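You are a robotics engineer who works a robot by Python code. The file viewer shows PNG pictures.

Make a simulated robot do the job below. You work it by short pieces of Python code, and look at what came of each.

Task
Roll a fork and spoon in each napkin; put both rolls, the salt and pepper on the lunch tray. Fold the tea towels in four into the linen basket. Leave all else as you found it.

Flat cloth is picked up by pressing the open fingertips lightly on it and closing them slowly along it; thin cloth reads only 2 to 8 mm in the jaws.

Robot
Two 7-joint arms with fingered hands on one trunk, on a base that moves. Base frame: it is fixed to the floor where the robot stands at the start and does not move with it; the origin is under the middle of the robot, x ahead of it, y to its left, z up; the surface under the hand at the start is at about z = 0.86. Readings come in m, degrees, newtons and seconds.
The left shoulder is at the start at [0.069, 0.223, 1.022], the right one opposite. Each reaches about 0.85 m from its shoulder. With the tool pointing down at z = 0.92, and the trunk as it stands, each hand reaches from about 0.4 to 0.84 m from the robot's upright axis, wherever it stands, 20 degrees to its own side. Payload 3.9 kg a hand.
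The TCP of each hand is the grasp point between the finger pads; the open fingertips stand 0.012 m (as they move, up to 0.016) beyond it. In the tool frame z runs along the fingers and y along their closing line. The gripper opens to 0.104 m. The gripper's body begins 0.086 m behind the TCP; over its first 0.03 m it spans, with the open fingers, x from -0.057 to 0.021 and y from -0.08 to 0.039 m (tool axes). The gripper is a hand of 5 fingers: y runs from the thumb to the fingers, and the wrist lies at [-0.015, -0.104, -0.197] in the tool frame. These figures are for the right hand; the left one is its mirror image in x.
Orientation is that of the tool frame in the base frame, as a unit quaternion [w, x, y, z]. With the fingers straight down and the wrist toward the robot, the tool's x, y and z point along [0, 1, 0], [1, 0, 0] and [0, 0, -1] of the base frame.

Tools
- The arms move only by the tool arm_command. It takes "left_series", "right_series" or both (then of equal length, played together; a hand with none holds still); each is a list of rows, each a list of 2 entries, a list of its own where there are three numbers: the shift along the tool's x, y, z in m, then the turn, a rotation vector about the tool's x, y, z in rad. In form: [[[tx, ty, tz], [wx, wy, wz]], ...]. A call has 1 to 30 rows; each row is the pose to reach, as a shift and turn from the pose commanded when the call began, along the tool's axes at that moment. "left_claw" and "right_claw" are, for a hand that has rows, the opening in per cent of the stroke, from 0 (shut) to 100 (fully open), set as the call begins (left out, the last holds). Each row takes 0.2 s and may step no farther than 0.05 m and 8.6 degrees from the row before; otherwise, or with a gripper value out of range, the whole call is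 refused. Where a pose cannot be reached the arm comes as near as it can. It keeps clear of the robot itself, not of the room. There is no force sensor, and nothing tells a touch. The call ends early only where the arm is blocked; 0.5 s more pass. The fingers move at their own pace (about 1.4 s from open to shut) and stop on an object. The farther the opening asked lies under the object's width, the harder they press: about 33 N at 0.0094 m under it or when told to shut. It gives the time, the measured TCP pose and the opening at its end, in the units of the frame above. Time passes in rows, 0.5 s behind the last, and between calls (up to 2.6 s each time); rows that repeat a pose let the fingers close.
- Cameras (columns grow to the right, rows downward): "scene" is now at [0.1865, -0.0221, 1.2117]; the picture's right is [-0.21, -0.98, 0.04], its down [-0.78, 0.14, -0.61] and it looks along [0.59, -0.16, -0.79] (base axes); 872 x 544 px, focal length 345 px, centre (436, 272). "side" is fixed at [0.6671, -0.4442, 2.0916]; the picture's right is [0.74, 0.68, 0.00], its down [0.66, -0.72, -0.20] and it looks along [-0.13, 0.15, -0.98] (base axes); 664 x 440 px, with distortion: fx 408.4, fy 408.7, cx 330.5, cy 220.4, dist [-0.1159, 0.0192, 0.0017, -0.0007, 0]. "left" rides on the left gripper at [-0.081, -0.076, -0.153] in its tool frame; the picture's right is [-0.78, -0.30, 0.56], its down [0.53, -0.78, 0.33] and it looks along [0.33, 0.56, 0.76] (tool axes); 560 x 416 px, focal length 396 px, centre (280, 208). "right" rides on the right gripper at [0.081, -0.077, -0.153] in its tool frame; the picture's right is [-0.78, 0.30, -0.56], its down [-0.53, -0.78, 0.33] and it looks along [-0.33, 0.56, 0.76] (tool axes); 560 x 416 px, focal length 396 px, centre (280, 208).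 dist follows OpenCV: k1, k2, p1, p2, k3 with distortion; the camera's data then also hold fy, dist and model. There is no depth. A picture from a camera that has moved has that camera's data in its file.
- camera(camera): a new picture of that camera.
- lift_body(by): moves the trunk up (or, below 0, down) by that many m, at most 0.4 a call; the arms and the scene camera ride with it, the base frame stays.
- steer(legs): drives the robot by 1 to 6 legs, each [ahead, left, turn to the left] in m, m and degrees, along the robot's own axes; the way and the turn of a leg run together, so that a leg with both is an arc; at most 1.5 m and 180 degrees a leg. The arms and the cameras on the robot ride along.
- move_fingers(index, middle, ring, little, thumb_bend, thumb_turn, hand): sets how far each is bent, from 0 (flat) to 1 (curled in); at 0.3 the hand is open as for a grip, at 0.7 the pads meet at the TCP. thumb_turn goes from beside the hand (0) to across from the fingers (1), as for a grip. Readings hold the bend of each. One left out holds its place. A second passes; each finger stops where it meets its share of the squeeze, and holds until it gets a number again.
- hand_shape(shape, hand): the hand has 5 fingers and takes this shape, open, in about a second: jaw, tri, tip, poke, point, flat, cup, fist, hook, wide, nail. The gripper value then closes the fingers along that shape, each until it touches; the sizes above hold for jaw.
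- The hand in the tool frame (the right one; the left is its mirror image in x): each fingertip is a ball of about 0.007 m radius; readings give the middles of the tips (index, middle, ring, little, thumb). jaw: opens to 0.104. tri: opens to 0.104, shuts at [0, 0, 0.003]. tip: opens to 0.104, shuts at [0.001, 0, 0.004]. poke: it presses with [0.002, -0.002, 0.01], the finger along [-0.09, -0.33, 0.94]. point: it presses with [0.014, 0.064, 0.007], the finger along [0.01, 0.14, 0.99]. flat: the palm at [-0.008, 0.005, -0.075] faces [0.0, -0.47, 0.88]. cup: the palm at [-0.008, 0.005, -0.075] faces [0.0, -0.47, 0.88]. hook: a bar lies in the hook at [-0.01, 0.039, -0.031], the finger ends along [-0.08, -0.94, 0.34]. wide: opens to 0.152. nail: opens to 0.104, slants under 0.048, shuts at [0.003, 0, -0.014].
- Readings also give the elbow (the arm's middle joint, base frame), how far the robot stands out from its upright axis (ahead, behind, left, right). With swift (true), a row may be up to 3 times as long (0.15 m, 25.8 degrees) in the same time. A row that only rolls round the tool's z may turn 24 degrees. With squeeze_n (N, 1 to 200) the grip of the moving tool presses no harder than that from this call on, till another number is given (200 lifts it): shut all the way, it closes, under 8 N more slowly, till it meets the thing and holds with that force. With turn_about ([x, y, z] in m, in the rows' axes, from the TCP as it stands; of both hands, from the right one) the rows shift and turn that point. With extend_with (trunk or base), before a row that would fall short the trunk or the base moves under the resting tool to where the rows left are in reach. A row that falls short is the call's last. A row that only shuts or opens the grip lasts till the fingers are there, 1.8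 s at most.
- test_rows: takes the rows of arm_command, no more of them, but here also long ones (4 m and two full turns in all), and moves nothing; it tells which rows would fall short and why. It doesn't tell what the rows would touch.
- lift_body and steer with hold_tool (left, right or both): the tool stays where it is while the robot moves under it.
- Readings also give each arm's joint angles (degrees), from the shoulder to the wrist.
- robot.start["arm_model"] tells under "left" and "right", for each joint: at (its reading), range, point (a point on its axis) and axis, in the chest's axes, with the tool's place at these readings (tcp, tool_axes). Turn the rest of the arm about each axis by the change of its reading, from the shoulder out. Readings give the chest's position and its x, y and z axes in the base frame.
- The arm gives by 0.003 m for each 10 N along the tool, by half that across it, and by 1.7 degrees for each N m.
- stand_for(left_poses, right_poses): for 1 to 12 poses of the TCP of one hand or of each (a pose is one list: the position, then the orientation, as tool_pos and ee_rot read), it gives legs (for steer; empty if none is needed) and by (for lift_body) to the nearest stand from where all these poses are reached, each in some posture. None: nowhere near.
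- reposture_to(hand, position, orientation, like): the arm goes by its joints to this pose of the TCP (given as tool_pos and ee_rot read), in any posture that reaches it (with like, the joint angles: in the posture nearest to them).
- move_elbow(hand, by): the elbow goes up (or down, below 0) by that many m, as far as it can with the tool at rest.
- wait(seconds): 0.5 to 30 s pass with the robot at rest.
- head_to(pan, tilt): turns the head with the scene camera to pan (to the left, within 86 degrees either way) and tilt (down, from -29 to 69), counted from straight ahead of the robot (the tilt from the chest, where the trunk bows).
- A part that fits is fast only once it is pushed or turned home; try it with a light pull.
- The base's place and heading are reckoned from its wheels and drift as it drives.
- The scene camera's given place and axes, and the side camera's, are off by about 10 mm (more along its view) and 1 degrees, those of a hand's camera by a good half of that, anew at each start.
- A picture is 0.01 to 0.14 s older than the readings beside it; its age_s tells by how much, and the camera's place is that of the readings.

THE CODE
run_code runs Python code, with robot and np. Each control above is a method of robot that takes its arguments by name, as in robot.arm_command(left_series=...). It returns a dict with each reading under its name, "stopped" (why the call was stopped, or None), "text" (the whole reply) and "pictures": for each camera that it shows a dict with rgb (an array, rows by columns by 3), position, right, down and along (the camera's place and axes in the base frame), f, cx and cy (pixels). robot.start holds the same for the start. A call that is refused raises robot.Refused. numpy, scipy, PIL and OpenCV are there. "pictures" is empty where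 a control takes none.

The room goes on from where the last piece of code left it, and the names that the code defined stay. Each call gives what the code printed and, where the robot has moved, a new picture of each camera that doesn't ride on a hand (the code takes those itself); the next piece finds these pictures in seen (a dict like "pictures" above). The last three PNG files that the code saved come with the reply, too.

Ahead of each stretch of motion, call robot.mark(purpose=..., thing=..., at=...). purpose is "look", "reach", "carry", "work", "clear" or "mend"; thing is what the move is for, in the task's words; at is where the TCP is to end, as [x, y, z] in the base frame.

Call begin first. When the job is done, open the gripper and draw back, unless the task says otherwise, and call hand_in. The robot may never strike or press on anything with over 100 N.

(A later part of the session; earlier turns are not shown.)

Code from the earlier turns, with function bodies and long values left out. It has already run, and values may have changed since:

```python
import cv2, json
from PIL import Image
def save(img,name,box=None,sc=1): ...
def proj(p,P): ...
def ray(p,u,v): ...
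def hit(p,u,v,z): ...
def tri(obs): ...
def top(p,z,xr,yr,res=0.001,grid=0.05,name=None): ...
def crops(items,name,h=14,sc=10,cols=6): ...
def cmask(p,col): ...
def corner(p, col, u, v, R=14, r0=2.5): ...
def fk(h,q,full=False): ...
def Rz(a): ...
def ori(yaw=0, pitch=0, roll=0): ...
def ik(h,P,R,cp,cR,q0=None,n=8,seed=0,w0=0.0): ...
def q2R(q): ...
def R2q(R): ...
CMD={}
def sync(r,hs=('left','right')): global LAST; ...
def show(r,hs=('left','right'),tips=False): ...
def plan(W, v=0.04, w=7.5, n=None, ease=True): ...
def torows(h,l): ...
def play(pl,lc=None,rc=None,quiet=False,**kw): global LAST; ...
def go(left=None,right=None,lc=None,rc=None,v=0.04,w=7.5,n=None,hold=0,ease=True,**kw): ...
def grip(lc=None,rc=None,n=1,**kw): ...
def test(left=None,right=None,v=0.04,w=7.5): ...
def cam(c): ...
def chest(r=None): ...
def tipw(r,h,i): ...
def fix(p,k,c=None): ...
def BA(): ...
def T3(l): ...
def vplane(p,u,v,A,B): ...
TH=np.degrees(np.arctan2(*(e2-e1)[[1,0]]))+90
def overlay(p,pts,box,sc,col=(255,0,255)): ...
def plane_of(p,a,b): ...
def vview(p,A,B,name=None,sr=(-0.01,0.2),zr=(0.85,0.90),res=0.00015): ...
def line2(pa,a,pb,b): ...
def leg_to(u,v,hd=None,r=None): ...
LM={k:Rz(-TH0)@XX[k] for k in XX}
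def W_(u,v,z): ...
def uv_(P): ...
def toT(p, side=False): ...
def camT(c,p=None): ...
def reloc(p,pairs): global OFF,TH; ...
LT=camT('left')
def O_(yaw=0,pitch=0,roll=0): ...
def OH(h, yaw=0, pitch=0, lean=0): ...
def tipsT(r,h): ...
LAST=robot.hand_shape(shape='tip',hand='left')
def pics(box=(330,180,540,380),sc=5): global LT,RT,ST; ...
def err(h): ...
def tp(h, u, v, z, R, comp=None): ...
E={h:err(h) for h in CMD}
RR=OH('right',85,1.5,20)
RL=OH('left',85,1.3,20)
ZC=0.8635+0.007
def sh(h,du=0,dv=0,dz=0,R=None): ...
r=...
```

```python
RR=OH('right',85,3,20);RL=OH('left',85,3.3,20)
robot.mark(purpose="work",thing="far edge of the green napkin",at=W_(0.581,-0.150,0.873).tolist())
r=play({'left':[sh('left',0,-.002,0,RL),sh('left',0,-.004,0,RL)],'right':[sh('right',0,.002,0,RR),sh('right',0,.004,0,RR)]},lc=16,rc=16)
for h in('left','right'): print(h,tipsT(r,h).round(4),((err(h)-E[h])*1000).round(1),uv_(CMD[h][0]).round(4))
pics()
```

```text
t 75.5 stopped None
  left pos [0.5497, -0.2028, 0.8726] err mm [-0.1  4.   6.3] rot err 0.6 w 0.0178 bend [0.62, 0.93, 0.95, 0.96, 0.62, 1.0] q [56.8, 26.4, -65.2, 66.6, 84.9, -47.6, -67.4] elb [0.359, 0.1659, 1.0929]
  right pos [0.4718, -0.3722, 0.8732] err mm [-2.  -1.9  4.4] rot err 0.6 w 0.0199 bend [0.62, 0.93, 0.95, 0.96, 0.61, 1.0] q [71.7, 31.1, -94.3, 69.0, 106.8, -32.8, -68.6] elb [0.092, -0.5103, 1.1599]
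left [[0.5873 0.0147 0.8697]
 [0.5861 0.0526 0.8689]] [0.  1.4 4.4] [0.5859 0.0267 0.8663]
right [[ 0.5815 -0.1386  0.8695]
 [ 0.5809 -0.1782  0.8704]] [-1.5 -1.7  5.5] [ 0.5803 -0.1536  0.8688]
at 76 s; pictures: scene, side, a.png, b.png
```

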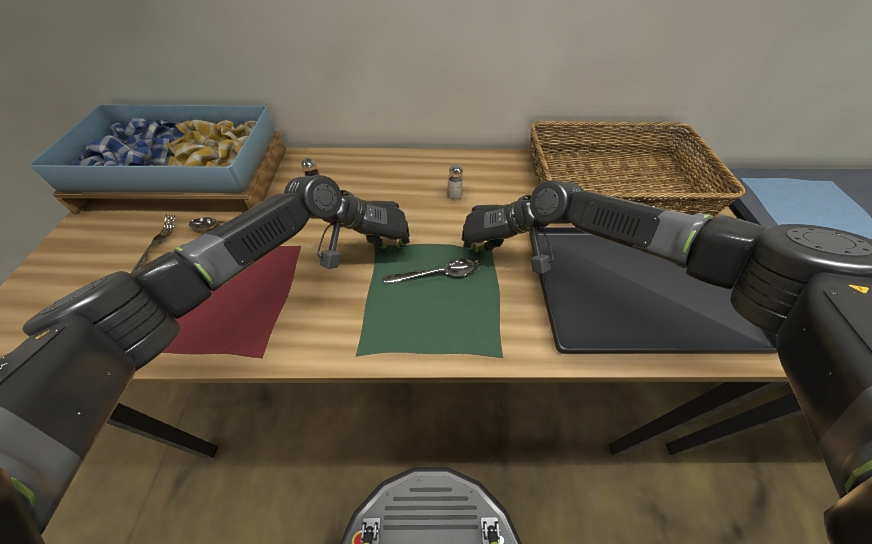

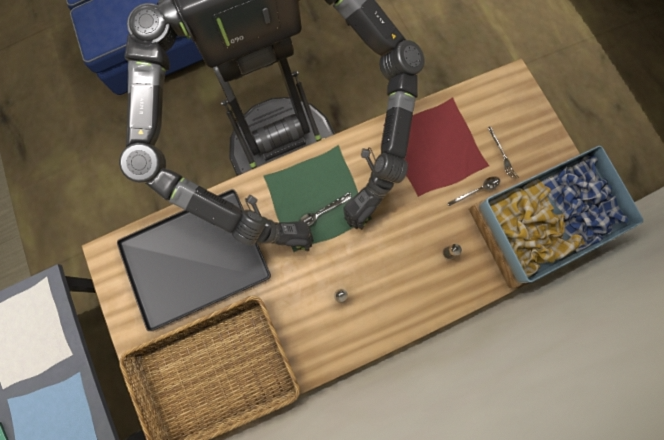

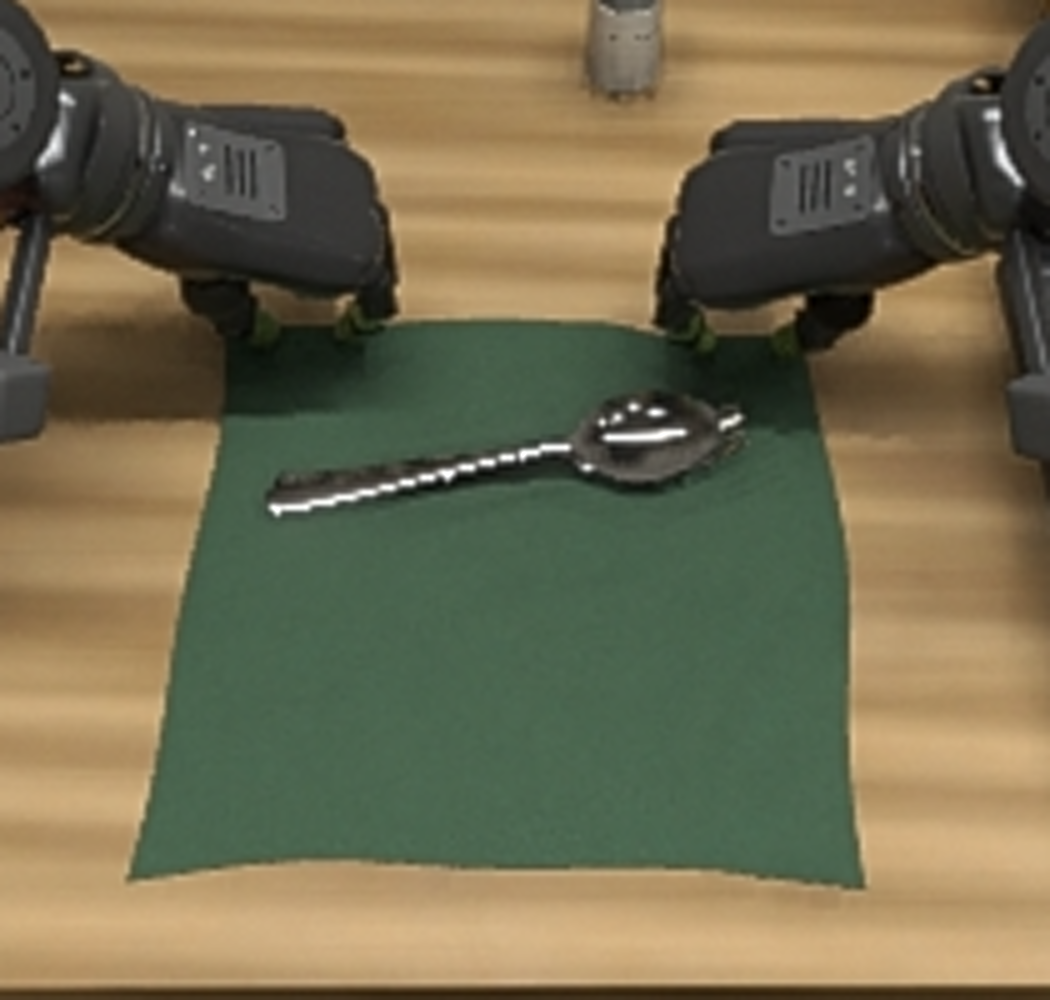

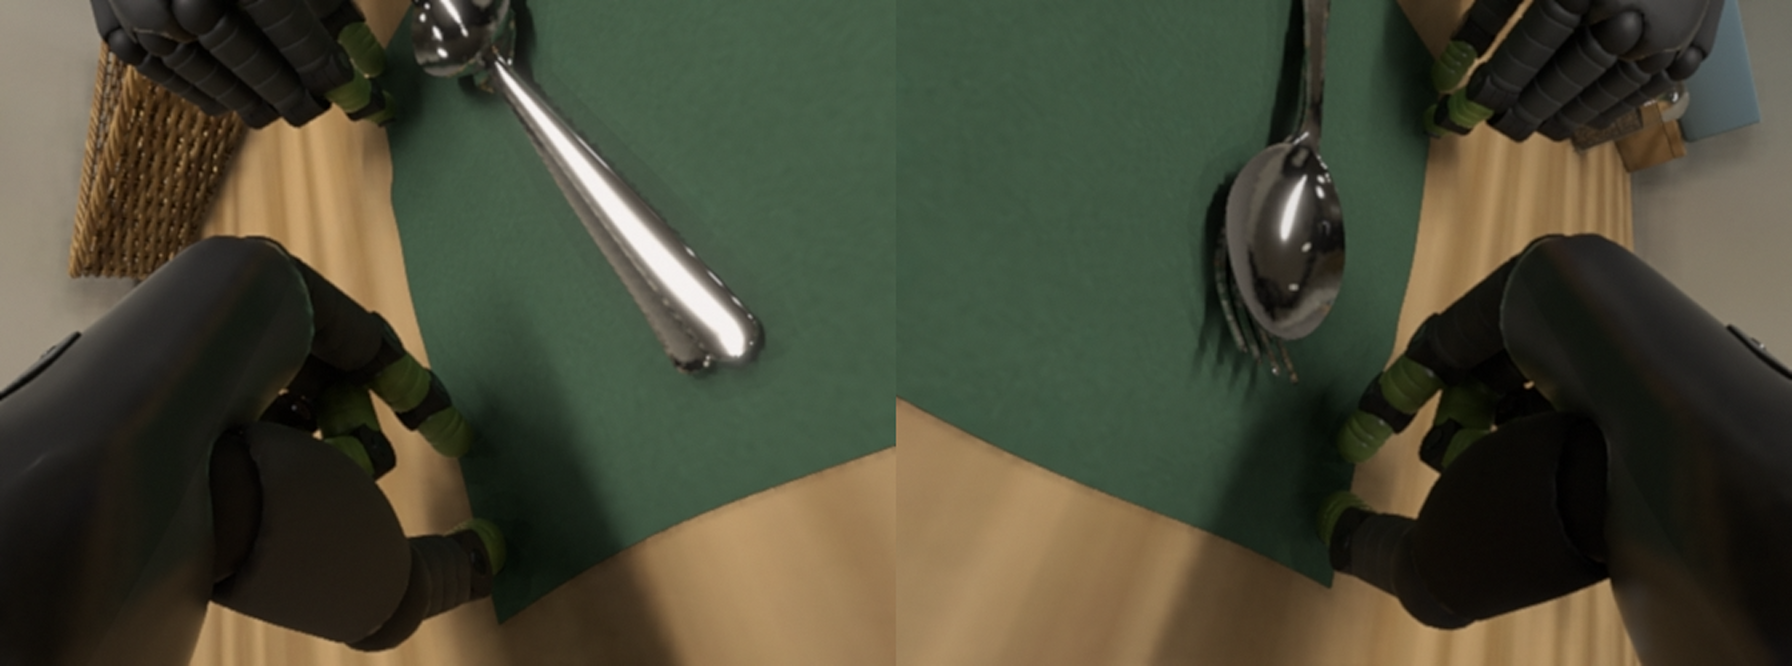

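```python
r=play({h:[sh(h,-d_,0,0.001) for d_ in(.003,.006,.009,.012,.014)] for h in CMD})
for h in('left','right'): print(h,tipsT(r,h).round(4),((err(h)-E[h])*1000).round(1),uv_(CMD[h][0]).round(4))
pics()
```

```text
t 77.4 stopped None
  left pos [0.5357, -0.2005, 0.8725] err mm [-1.3  0.7  5.2] rot err 0.4 w 0.0173 bend [0.64, 0.93, 0.95, 0.96, 0.64, 1.0] q [55.5, 28.6, -65.5, 71.6, 83.3, -46.8, -64.4] elb [0.3562, 0.1808, 1.0895]
  right pos [0.4608, -0.3682, 0.8746] err mm [-0.1 -3.4  4.8] rot err 0.5 w 0.0148 bend [0.63, 0.93, 0.95, 0.96, 0.64, 1.0] q [72.2, 33.1, -95.5, 73.5, 104.3, -31.0, -65.2] elb [0.0866, -0.5185, 1.1627]
left [[0.5728 0.0124 0.869 ]
 [0.5686 0.0411 0.8693]] [-1.1 -1.8  3.3] [0.5719 0.0267 0.8673]
right [[ 0.5707 -0.1418  0.8708]
 [ 0.5683 -0.1765  0.8696]] [ 0.4 -3.2  5.9] [ 0.5663 -0.1536  0.8698]
at 77 s; pictures: scene, side, a.png, b.png
```

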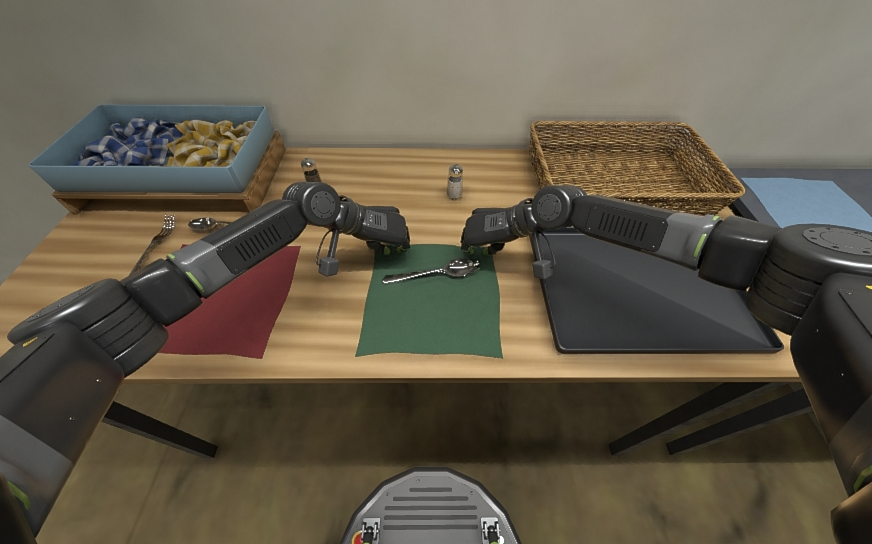

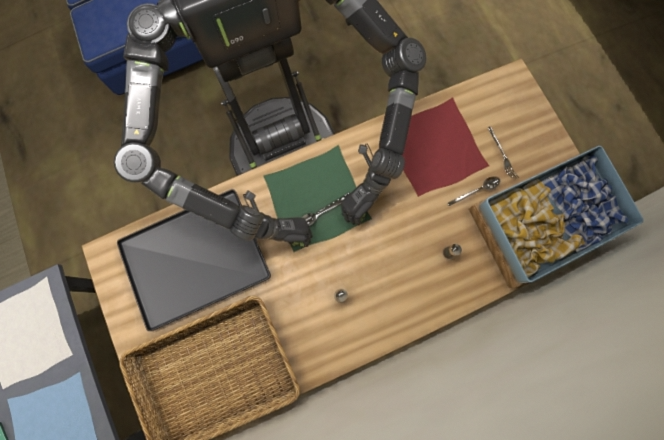

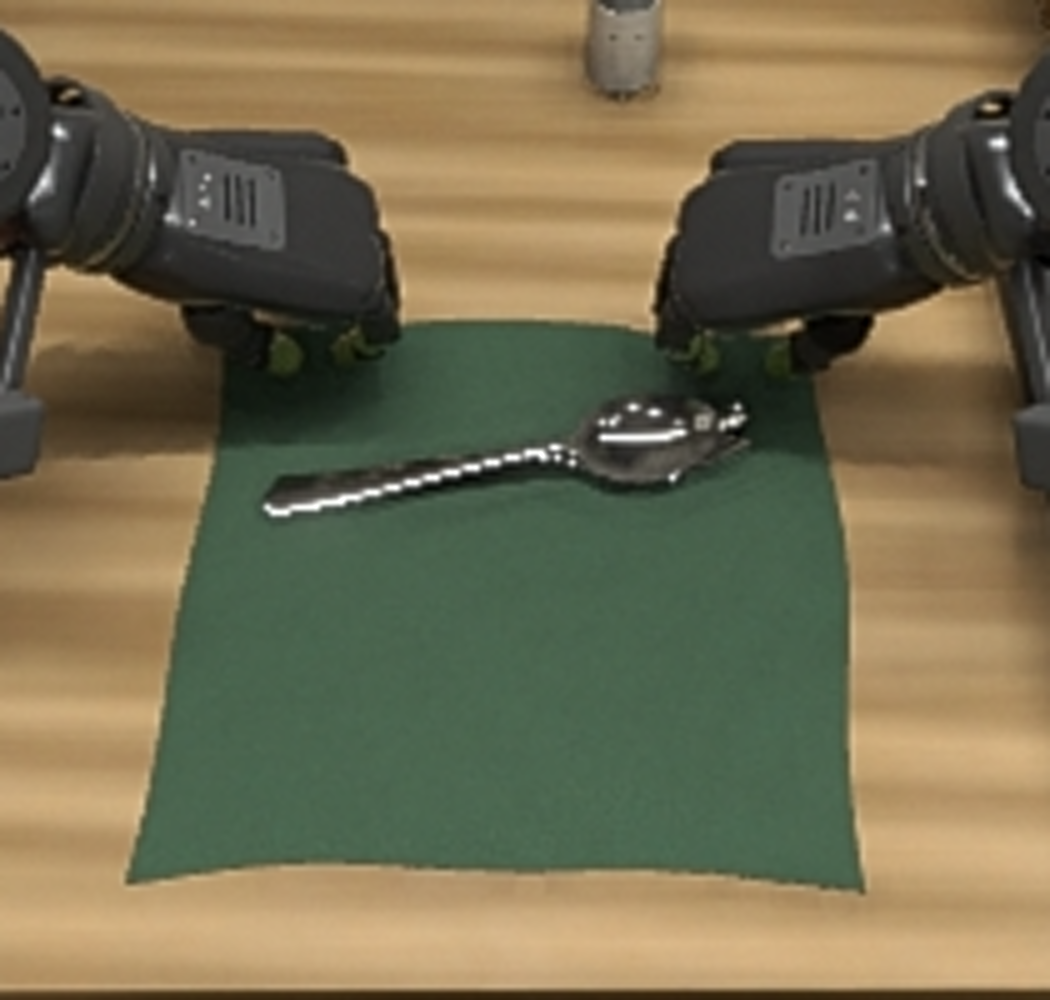

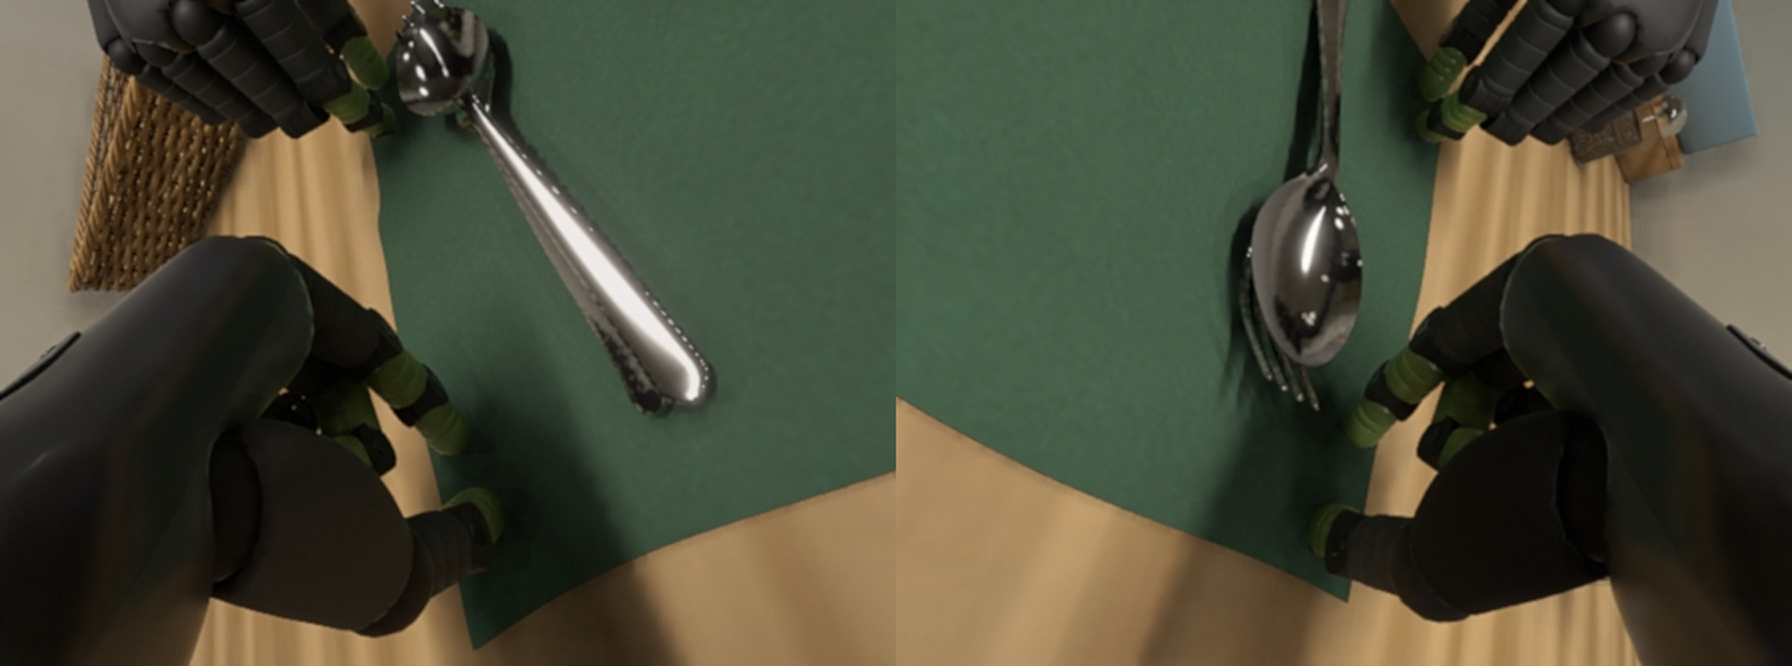

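```python
RR=OH('right',80,1.5,0);RL=OH('left',80,1.5,0)
test(left=[sh('left',0,0,.03),(W_(0.58,0.025,0.89),RL),(W_(0.58,0.025,0.87),RL)],right=[sh('right',0,0,.03),(W_(0.576,-0.153,0.89),RR),(W_(0.576,-0.153,0.87),RR)])
RR=OH('right',70,1.5,0);RL=OH('left',70,1.5,0)
test(left=[sh('left',0,0,.03),(W_(0.575,0.025,0.89),RL),(W_(0.575,0.025,0.87),RL)],right=[sh('right',0,0,.03),(W_(0.57,-0.153,0.89),RR),(W_(0.57,-0.153,0.87),RR)])
a=cv2.resize(LT['rgb'][20:110,190:270],None,fx=9,fy=9,interpolation=cv2.INTER_CUBIC);b=cv2.resize(RT['rgb'][20:110,310:390],None,fx=9,fy=9,interpolation=cv2.INTER_CUBIC)
Image.fromarray((np.clip((np.hstack([a,b])/255.)**0.55,0,1)*255).astype(np.uint8)).save('a.png')
```

```text
every row is in reach
left fingertips at the last pose, as now bent (base frame): [[0.539, -0.22, 0.869], [0.553, -0.202, 0.919], [0.569, -0.203, 0.928], [0.581, -0.204, 0.934], [0.545, -0.191, 0.87]]
right fingertips at the last pose, as now bent (base frame): [[0.477, -0.357, 0.867], [0.473, -0.378, 0.917], [0.485, -0.391, 0.926], [0.494, -0.397, 0.932], [0.459, -0.387, 0.866]]
every row is in reach
left fingertips at the last pose, as now bent (base frame): [[0.537, -0.218, 0.869], [0.547, -0.198, 0.919], [0.564, -0.196, 0.928], [0.576, -0.196, 0.934], [0.538, -0.189, 0.87]]
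right fingertips at the last pose, as now bent (base frame): [[0.474, -0.356, 0.867], [0.466, -0.376, 0.917], [0.475, -0.391, 0.926], [0.483, -0.399, 0.932], [0.45, -0.382, 0.866]]
at 77 s; pictures: scene, side, a.png
```

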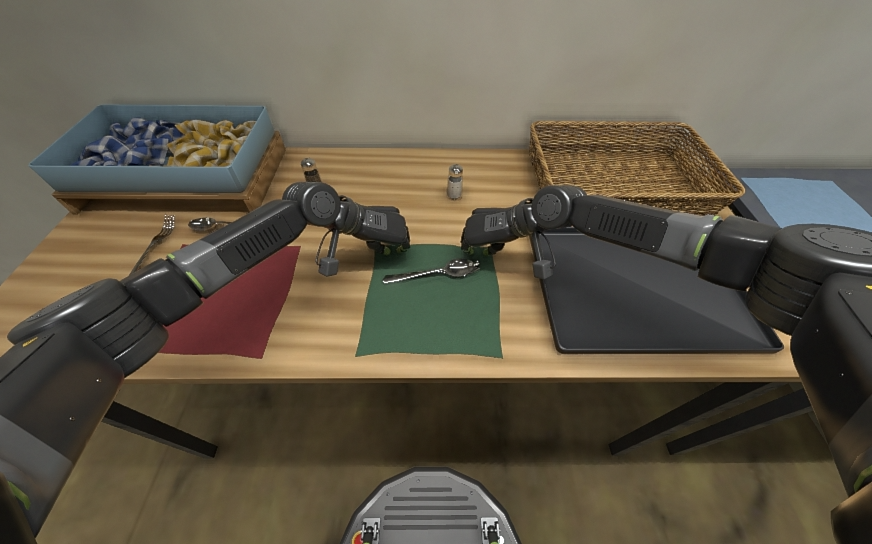

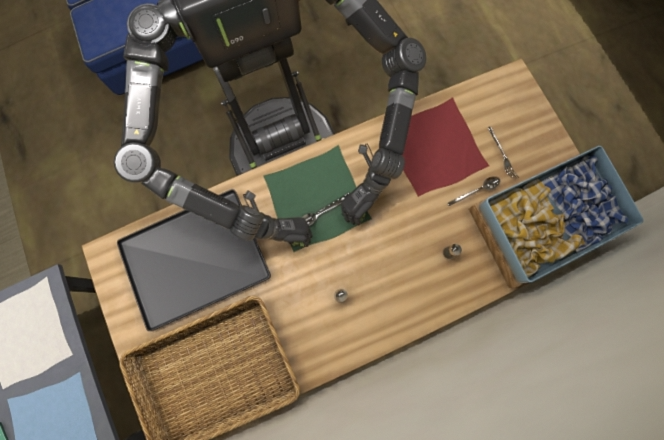

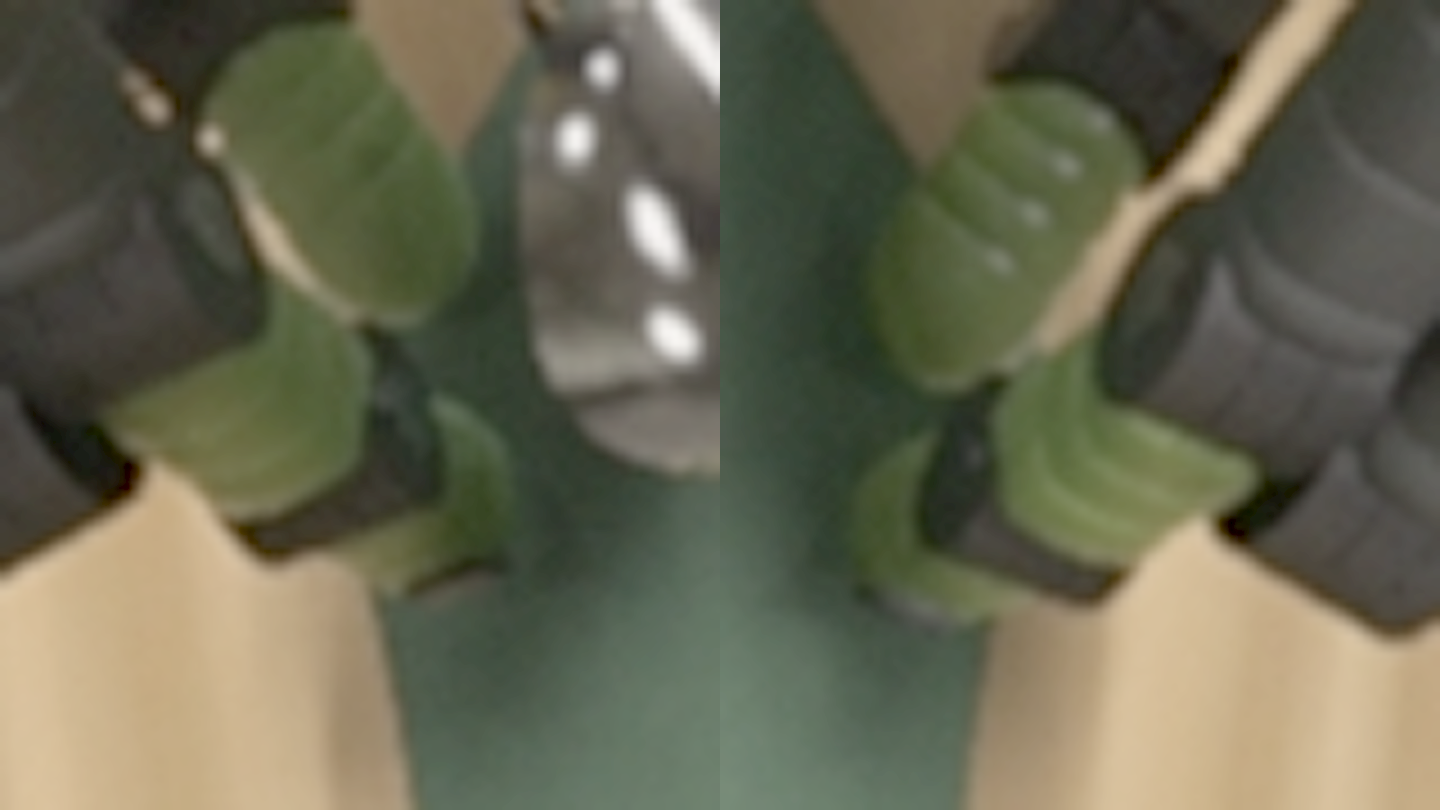

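```python
RR=OH('right',84,1.2,0);RL=OH('left',84,1.2,0)
robot.mark(purpose="mend",thing="far corners of the green napkin",at=W_(0.574,-0.146,0.872).tolist())
r=go(left=[sh('left',0,0,.012),(W_(0.578,0.024,0.893),RL)],right=[sh('right',0,0,.012),(W_(0.573,-0.150,0.893),RR)],v=0.012,w=6,lc=60,rc=60)
robot.hand_shape(shape='jaw',hand='right');LAST=robot.hand_shape(shape='jaw',hand='left')
r=go(left=[(W_(0.578,0.016,0.882),RL)],right=[(W_(0.573,-0.146,0.882),RR)],n=4,lc=64,rc=60)
E={h:err(h) for h in CMD}
for h in('left','right'): print(h,np.array([uv_(tipw(r,h,i)) for i in (0,1,2,4)]).round(4))
```

```text
t 79.0 stopped None
  left pos [0.5401, -0.2065, 0.8951] err mm [-1.5 -0.4  2.1] rot err 0.3 w 0.0617 bend [0.46, 0.93, 0.95, 0.96, 0.45, 1.0] q [64.6, 17.4, -63.4, 47.2, 95.2, -68.3, -67.3] elb [0.371, 0.1111, 1.1216]
  right pos [0.4692, -0.3652, 0.894] err mm [ 0.7 -1.1  1. ] rot err 0.3 w 0.0637 bend [0.45, 0.93, 0.95, 0.96, 0.46, 1.0] q [74.4, 22.1, -90.6, 49.9, 120.0, -57.4, -70.4] elb [0.1305, -0.4764, 1.1662]
t 82.2 stopped None
  left pos [0.5371, -0.2125, 0.8838] err mm [-1.3  1.   1.8] rot err 0.3 w 0.0633 bend [0.45, 0.44, 0.44, 0.44, 0.46, 1.0] q [63.9, 16.0, -63.5, 45.5, 94.7, -67.2, -68.1] elb [0.3709, 0.1005, 1.1214]
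  right pos [0.4686, -0.3617, 0.883] err mm [-1.4 -1.3  1. ] rot err 0.0 w 0.0551 bend [0.48, 0.47, 0.46, 0.46, 0.5, 1.0] q [73.3, 20.9, -90.3, 48.3, 119.6, -56.8, -71.2] elb [0.1388, -0.4726, 1.1587]
left [[ 0.5743 -0.0238  0.8804]
 [ 0.5923 -0.0235  0.88  ]
 [ 0.6071 -0.0221  0.8847]
 [ 0.5727  0.0512  0.8805]]
right [[ 0.5699 -0.1124  0.8801]
 [ 0.5874 -0.1123  0.8811]
 [ 0.6039 -0.1115  0.8832]
 [ 0.5687 -0.1799  0.8791]]
at 82 s; pictures: scene, side
```

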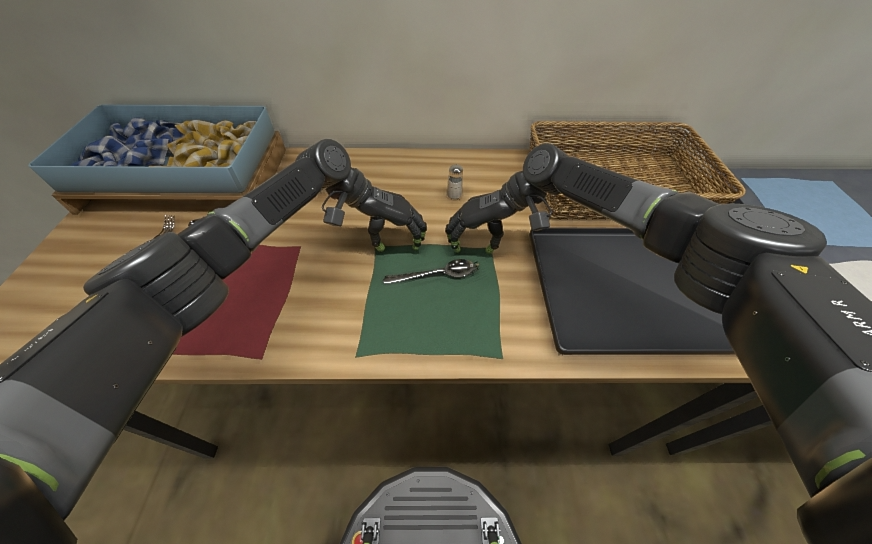

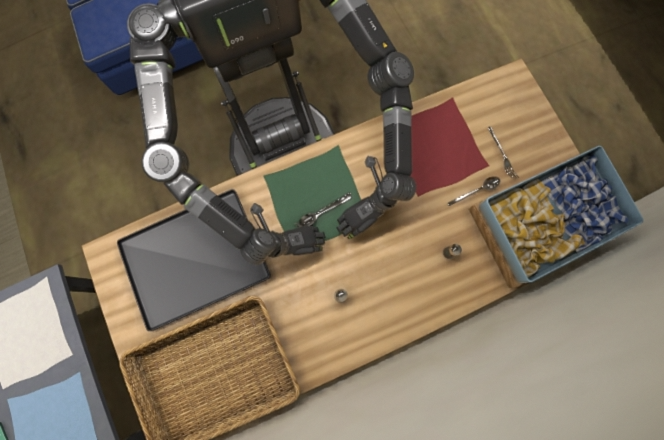

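```python
def tz(r):
    for h in('left','right'): print(h,np.array([uv_(tipw(r,h,i)) for i in (0,1,4)]).round(4).tolist(),'dE',((err(h)-E[h])*1000).round(1),'w',r[h+'_width'])
r=play({'left':[sh('left',0,0.002,-z) for z in(.006,.011,.0135)],'right':[sh('right',0,0,-z) for z in(.006,.011,.0135)]},quiet=True);tz(r)
robot.mark(purpose="work",thing="far edge of the green napkin",at=W_(0.574,-0.140,0.872).tolist())
r=play({'left':[sh('left',0,-.004),sh('left',0,-.007)],'right':[sh('right',0,.004),sh('right',0,.007)]},lc=43,rc=35,quiet=True);tz(r)
pics()
```

```text
left [[0.5742, -0.0225, 0.869], [0.5913, -0.0193, 0.8703], [0.5727, 0.0597, 0.8688]] dE [0.  0.6 2.4] w 0.0676
right [[0.5705, -0.11, 0.8686], [0.5873, -0.1112, 0.869], [0.57, -0.1875, 0.8684]] dE [ 0.3 -0.5  2.5] w 0.0625
left [[0.5716, -0.0032, 0.868], [0.589, -0.0075, 0.8676], [0.574, 0.0109, 0.8754]] dE [-0.1  1.1 -0.9] w 0.032
right [[0.5699, -0.1159, 0.8702], [0.5867, -0.117, 0.8689], [0.5705, -0.1748, 0.8693]] dE [ 0.5 -1.6  3.2] w 0.042
at 84 s; pictures: scene, side, a.png, b.png
```

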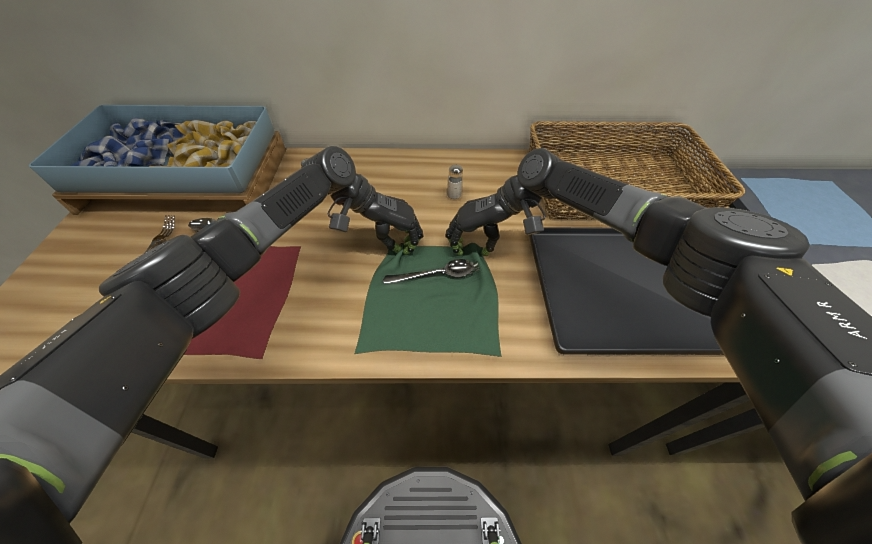

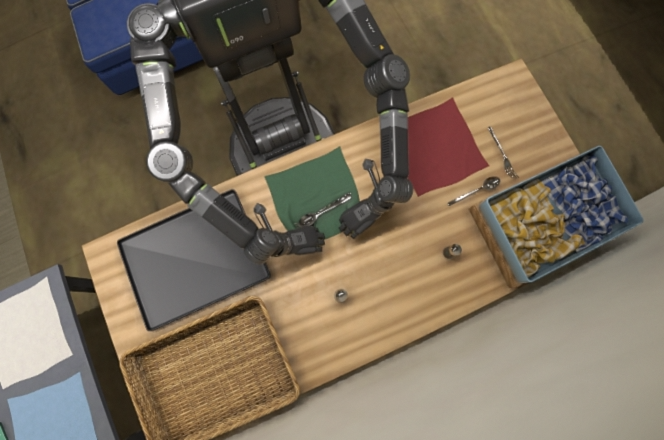

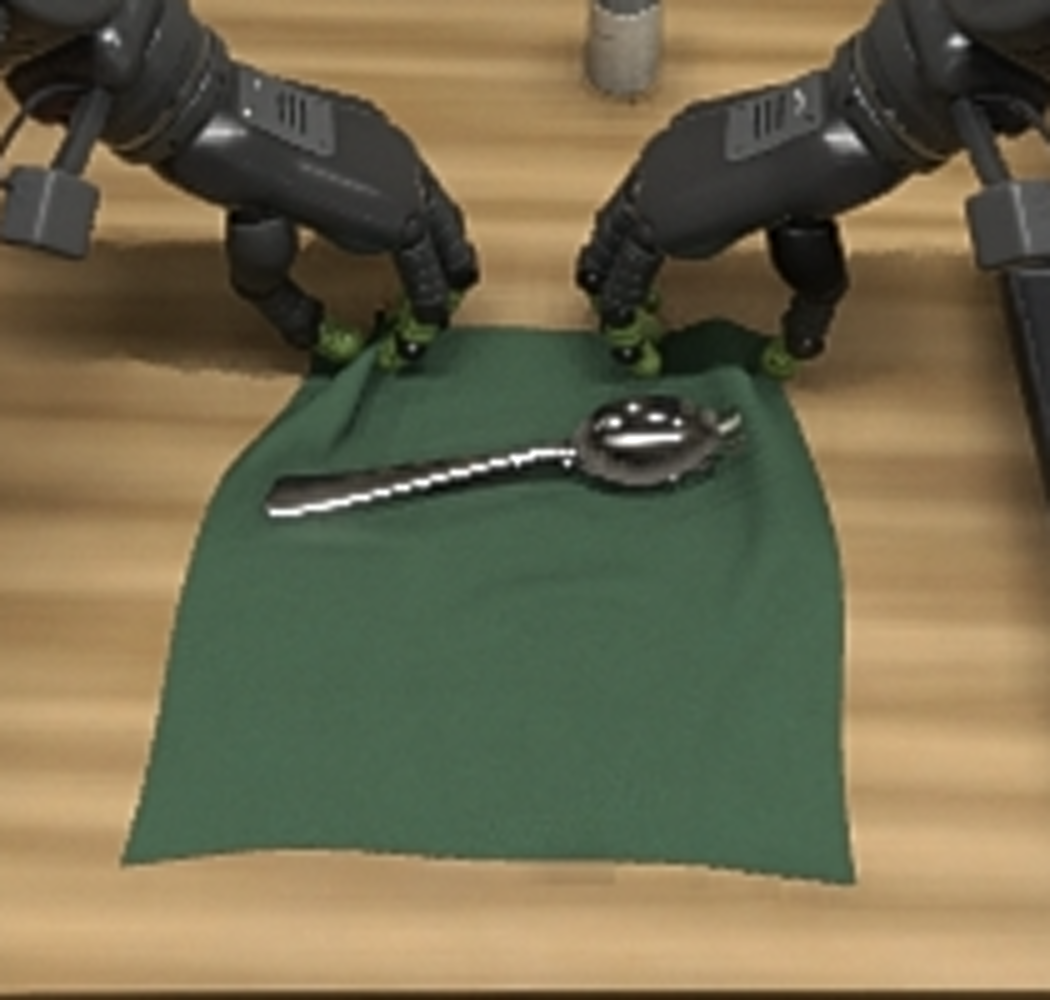

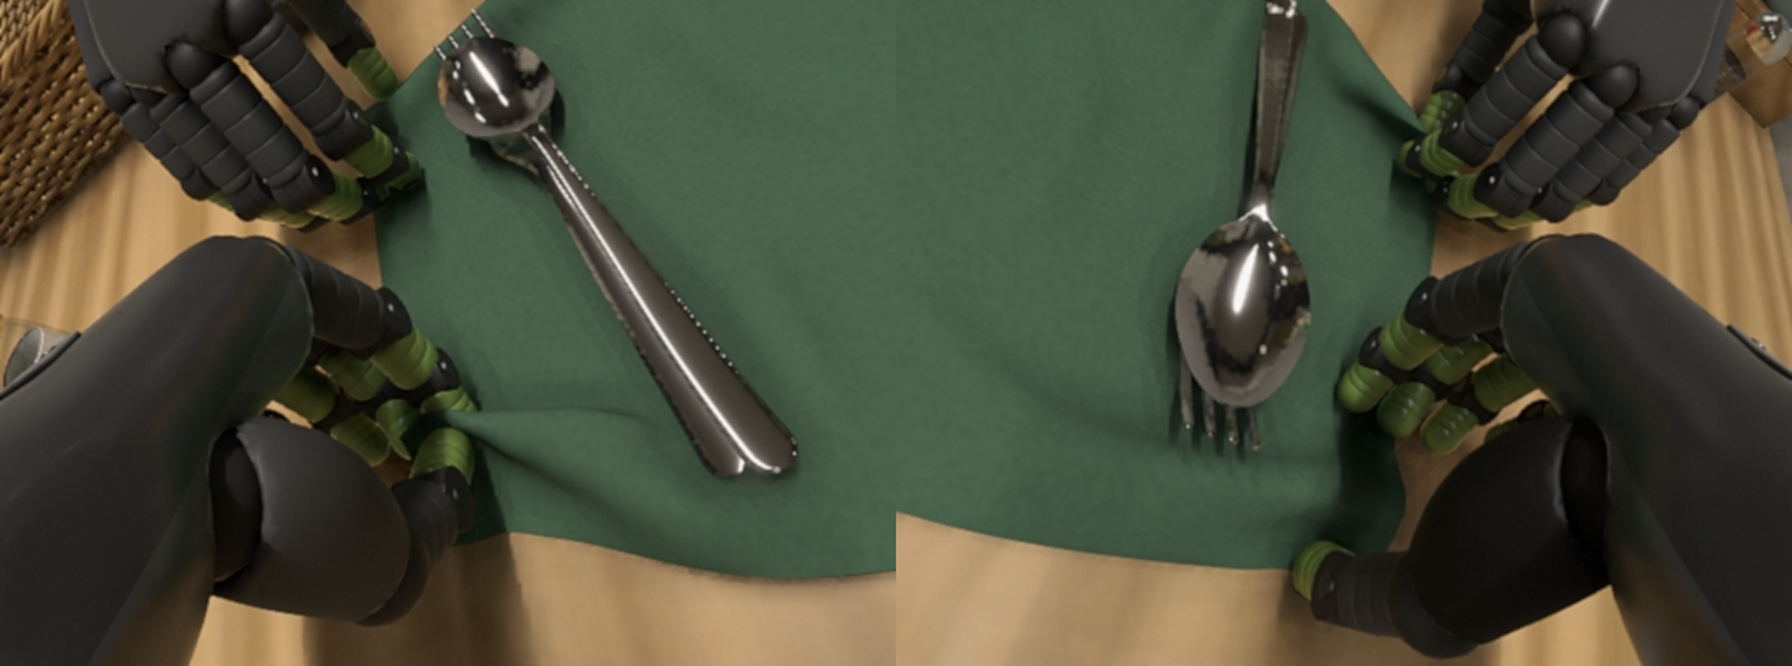

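```python
r=play({'left':[sh('left',0,0,0)]*4,'right':[sh('right',0,d_,0) for d_ in(.005,.010,.014,.016)]},lc=0,rc=0,quiet=True,squeeze_n=20);tz(r)
pics()
```

```text
left [[0.5731, 0.0009, 0.868], [0.5891, 0.006, 0.8689], [0.5765, 0.0136, 0.8714]] dE [1.8 0.1 0.2] w 0.0083
right [[0.5687, -0.1195, 0.8694], [0.5838, -0.1221, 0.8695], [0.5734, -0.1324, 0.8703]] dE [ 0.1 -0.8  2.1] w 0.004
at 87 s; pictures: scene, side, a.png, b.png
```

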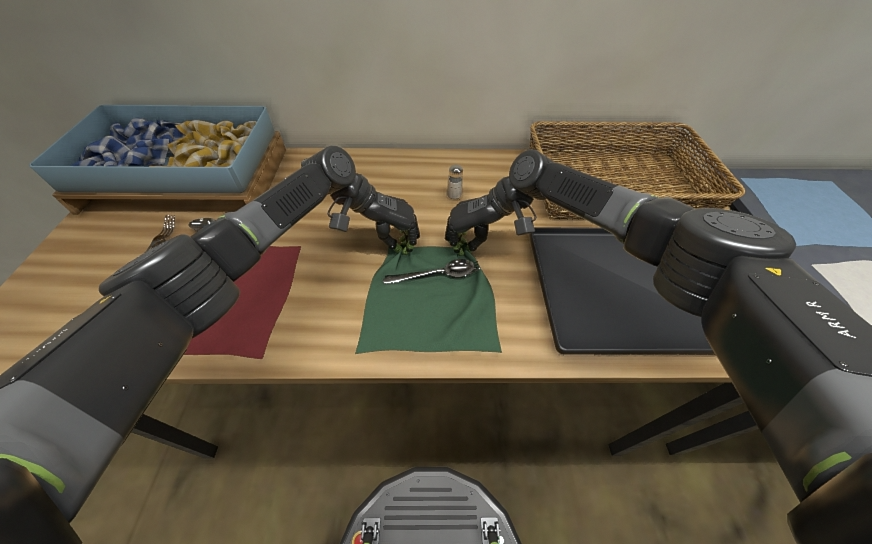

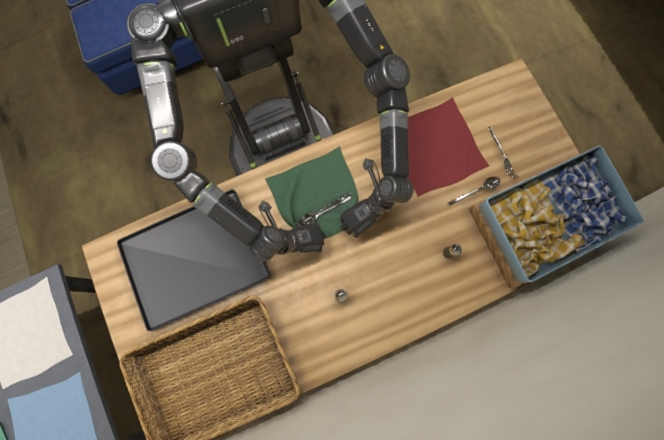

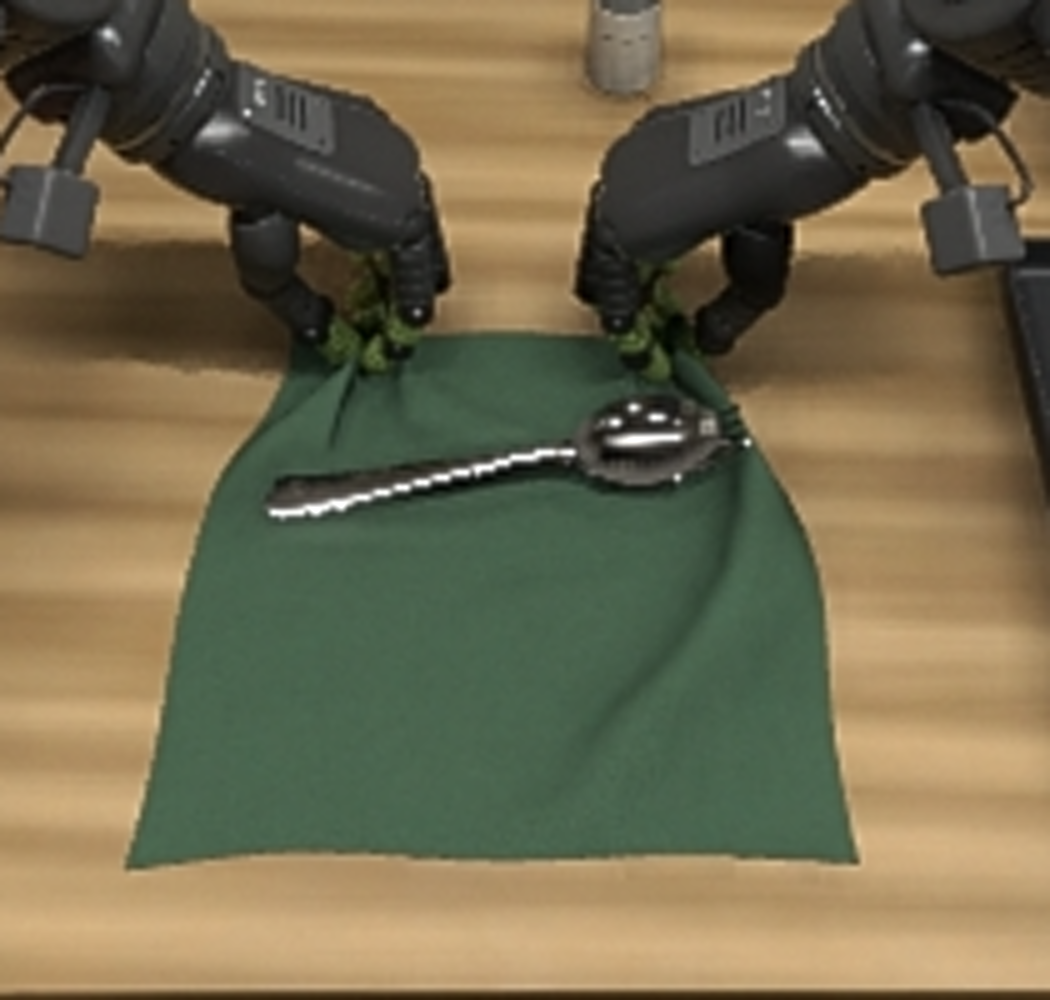

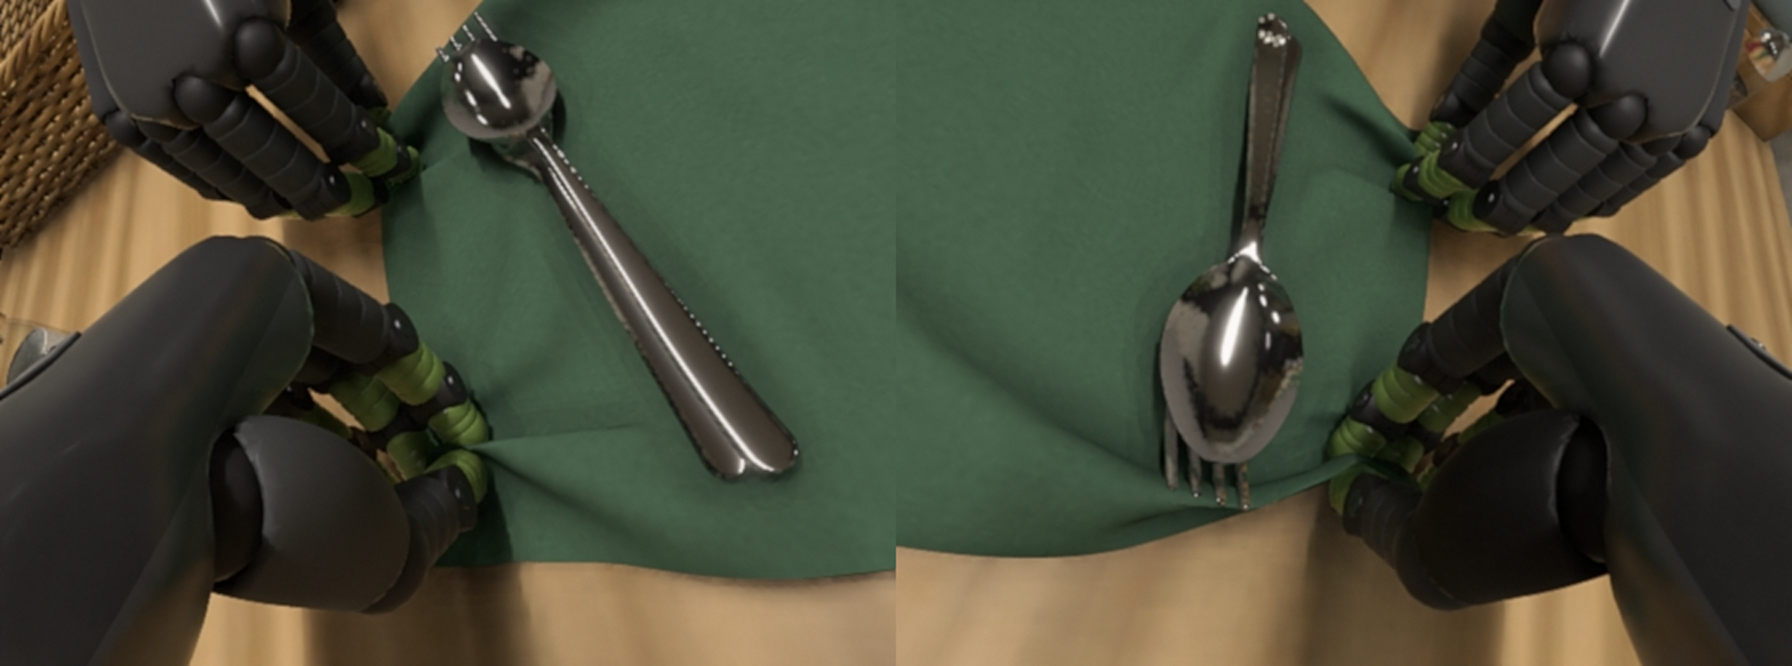

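```python
PR_=[(0.566,-0.126,0.886,5),(0.548,-0.127,0.899,18),(0.525,-0.128,0.900,32),(0.508,-0.128,0.896,42)]
PL_=[(0.567,0.007,0.890,5),(0.540,0.006,0.906,18),(0.505,0.004,0.901,32),(0.477,0.003,0.881,42)]
robot.mark(purpose="work",thing="far edge of the green napkin over the fork and spoon",at=W_(*PR_[-1][:3]).tolist())
r=go(left=[tp('left',u,v,z,OH('left',84,1.2,l),E) for u,v,z,l in PL_],right=[tp('right',u,v,z,OH('right',84,1.2,l),E) for u,v,z,l in PR_],v=0.012,w=5);tz(r)
pics()
```

```text
t 90.1 stopped None
  left pos [0.4433, -0.1846, 0.8847] err mm [-0.5  2.6  2.4] rot err 0.4 w 0.0023 bend [0.67, 0.71, 0.71, 0.71, 0.7, 1.0] q [42.5, 39.3, -69.7, 107.4, 28.0, -38.3, -24.2] elb [0.3179, 0.2532, 1.0601]
  right pos [0.4185, -0.3172, 0.8977] err mm [-0.3 -0.2  0.4] rot err 0.4 w 0.0002 bend [0.7, 0.7, 0.72, 0.72, 0.7, 1.0] q [64.8, 41.0, -93.8, 103.7, 24.1, -29.7, -2.9] elb [0.0331, -0.5393, 1.1387]
left [[0.4781, -0.0063, 0.8774], [0.4889, 0.001, 0.8906], [0.4776, 0.0061, 0.8826]] dE [0.8 1.6 0.6] w 0.0023
right [[0.5039, -0.1231, 0.8873], [0.5206, -0.122, 0.9025], [0.5103, -0.1309, 0.8976]] dE [ 1.1  1.1 -0.6] w 0.0002
at 91 s; pictures: scene, side, a.png, b.png
```

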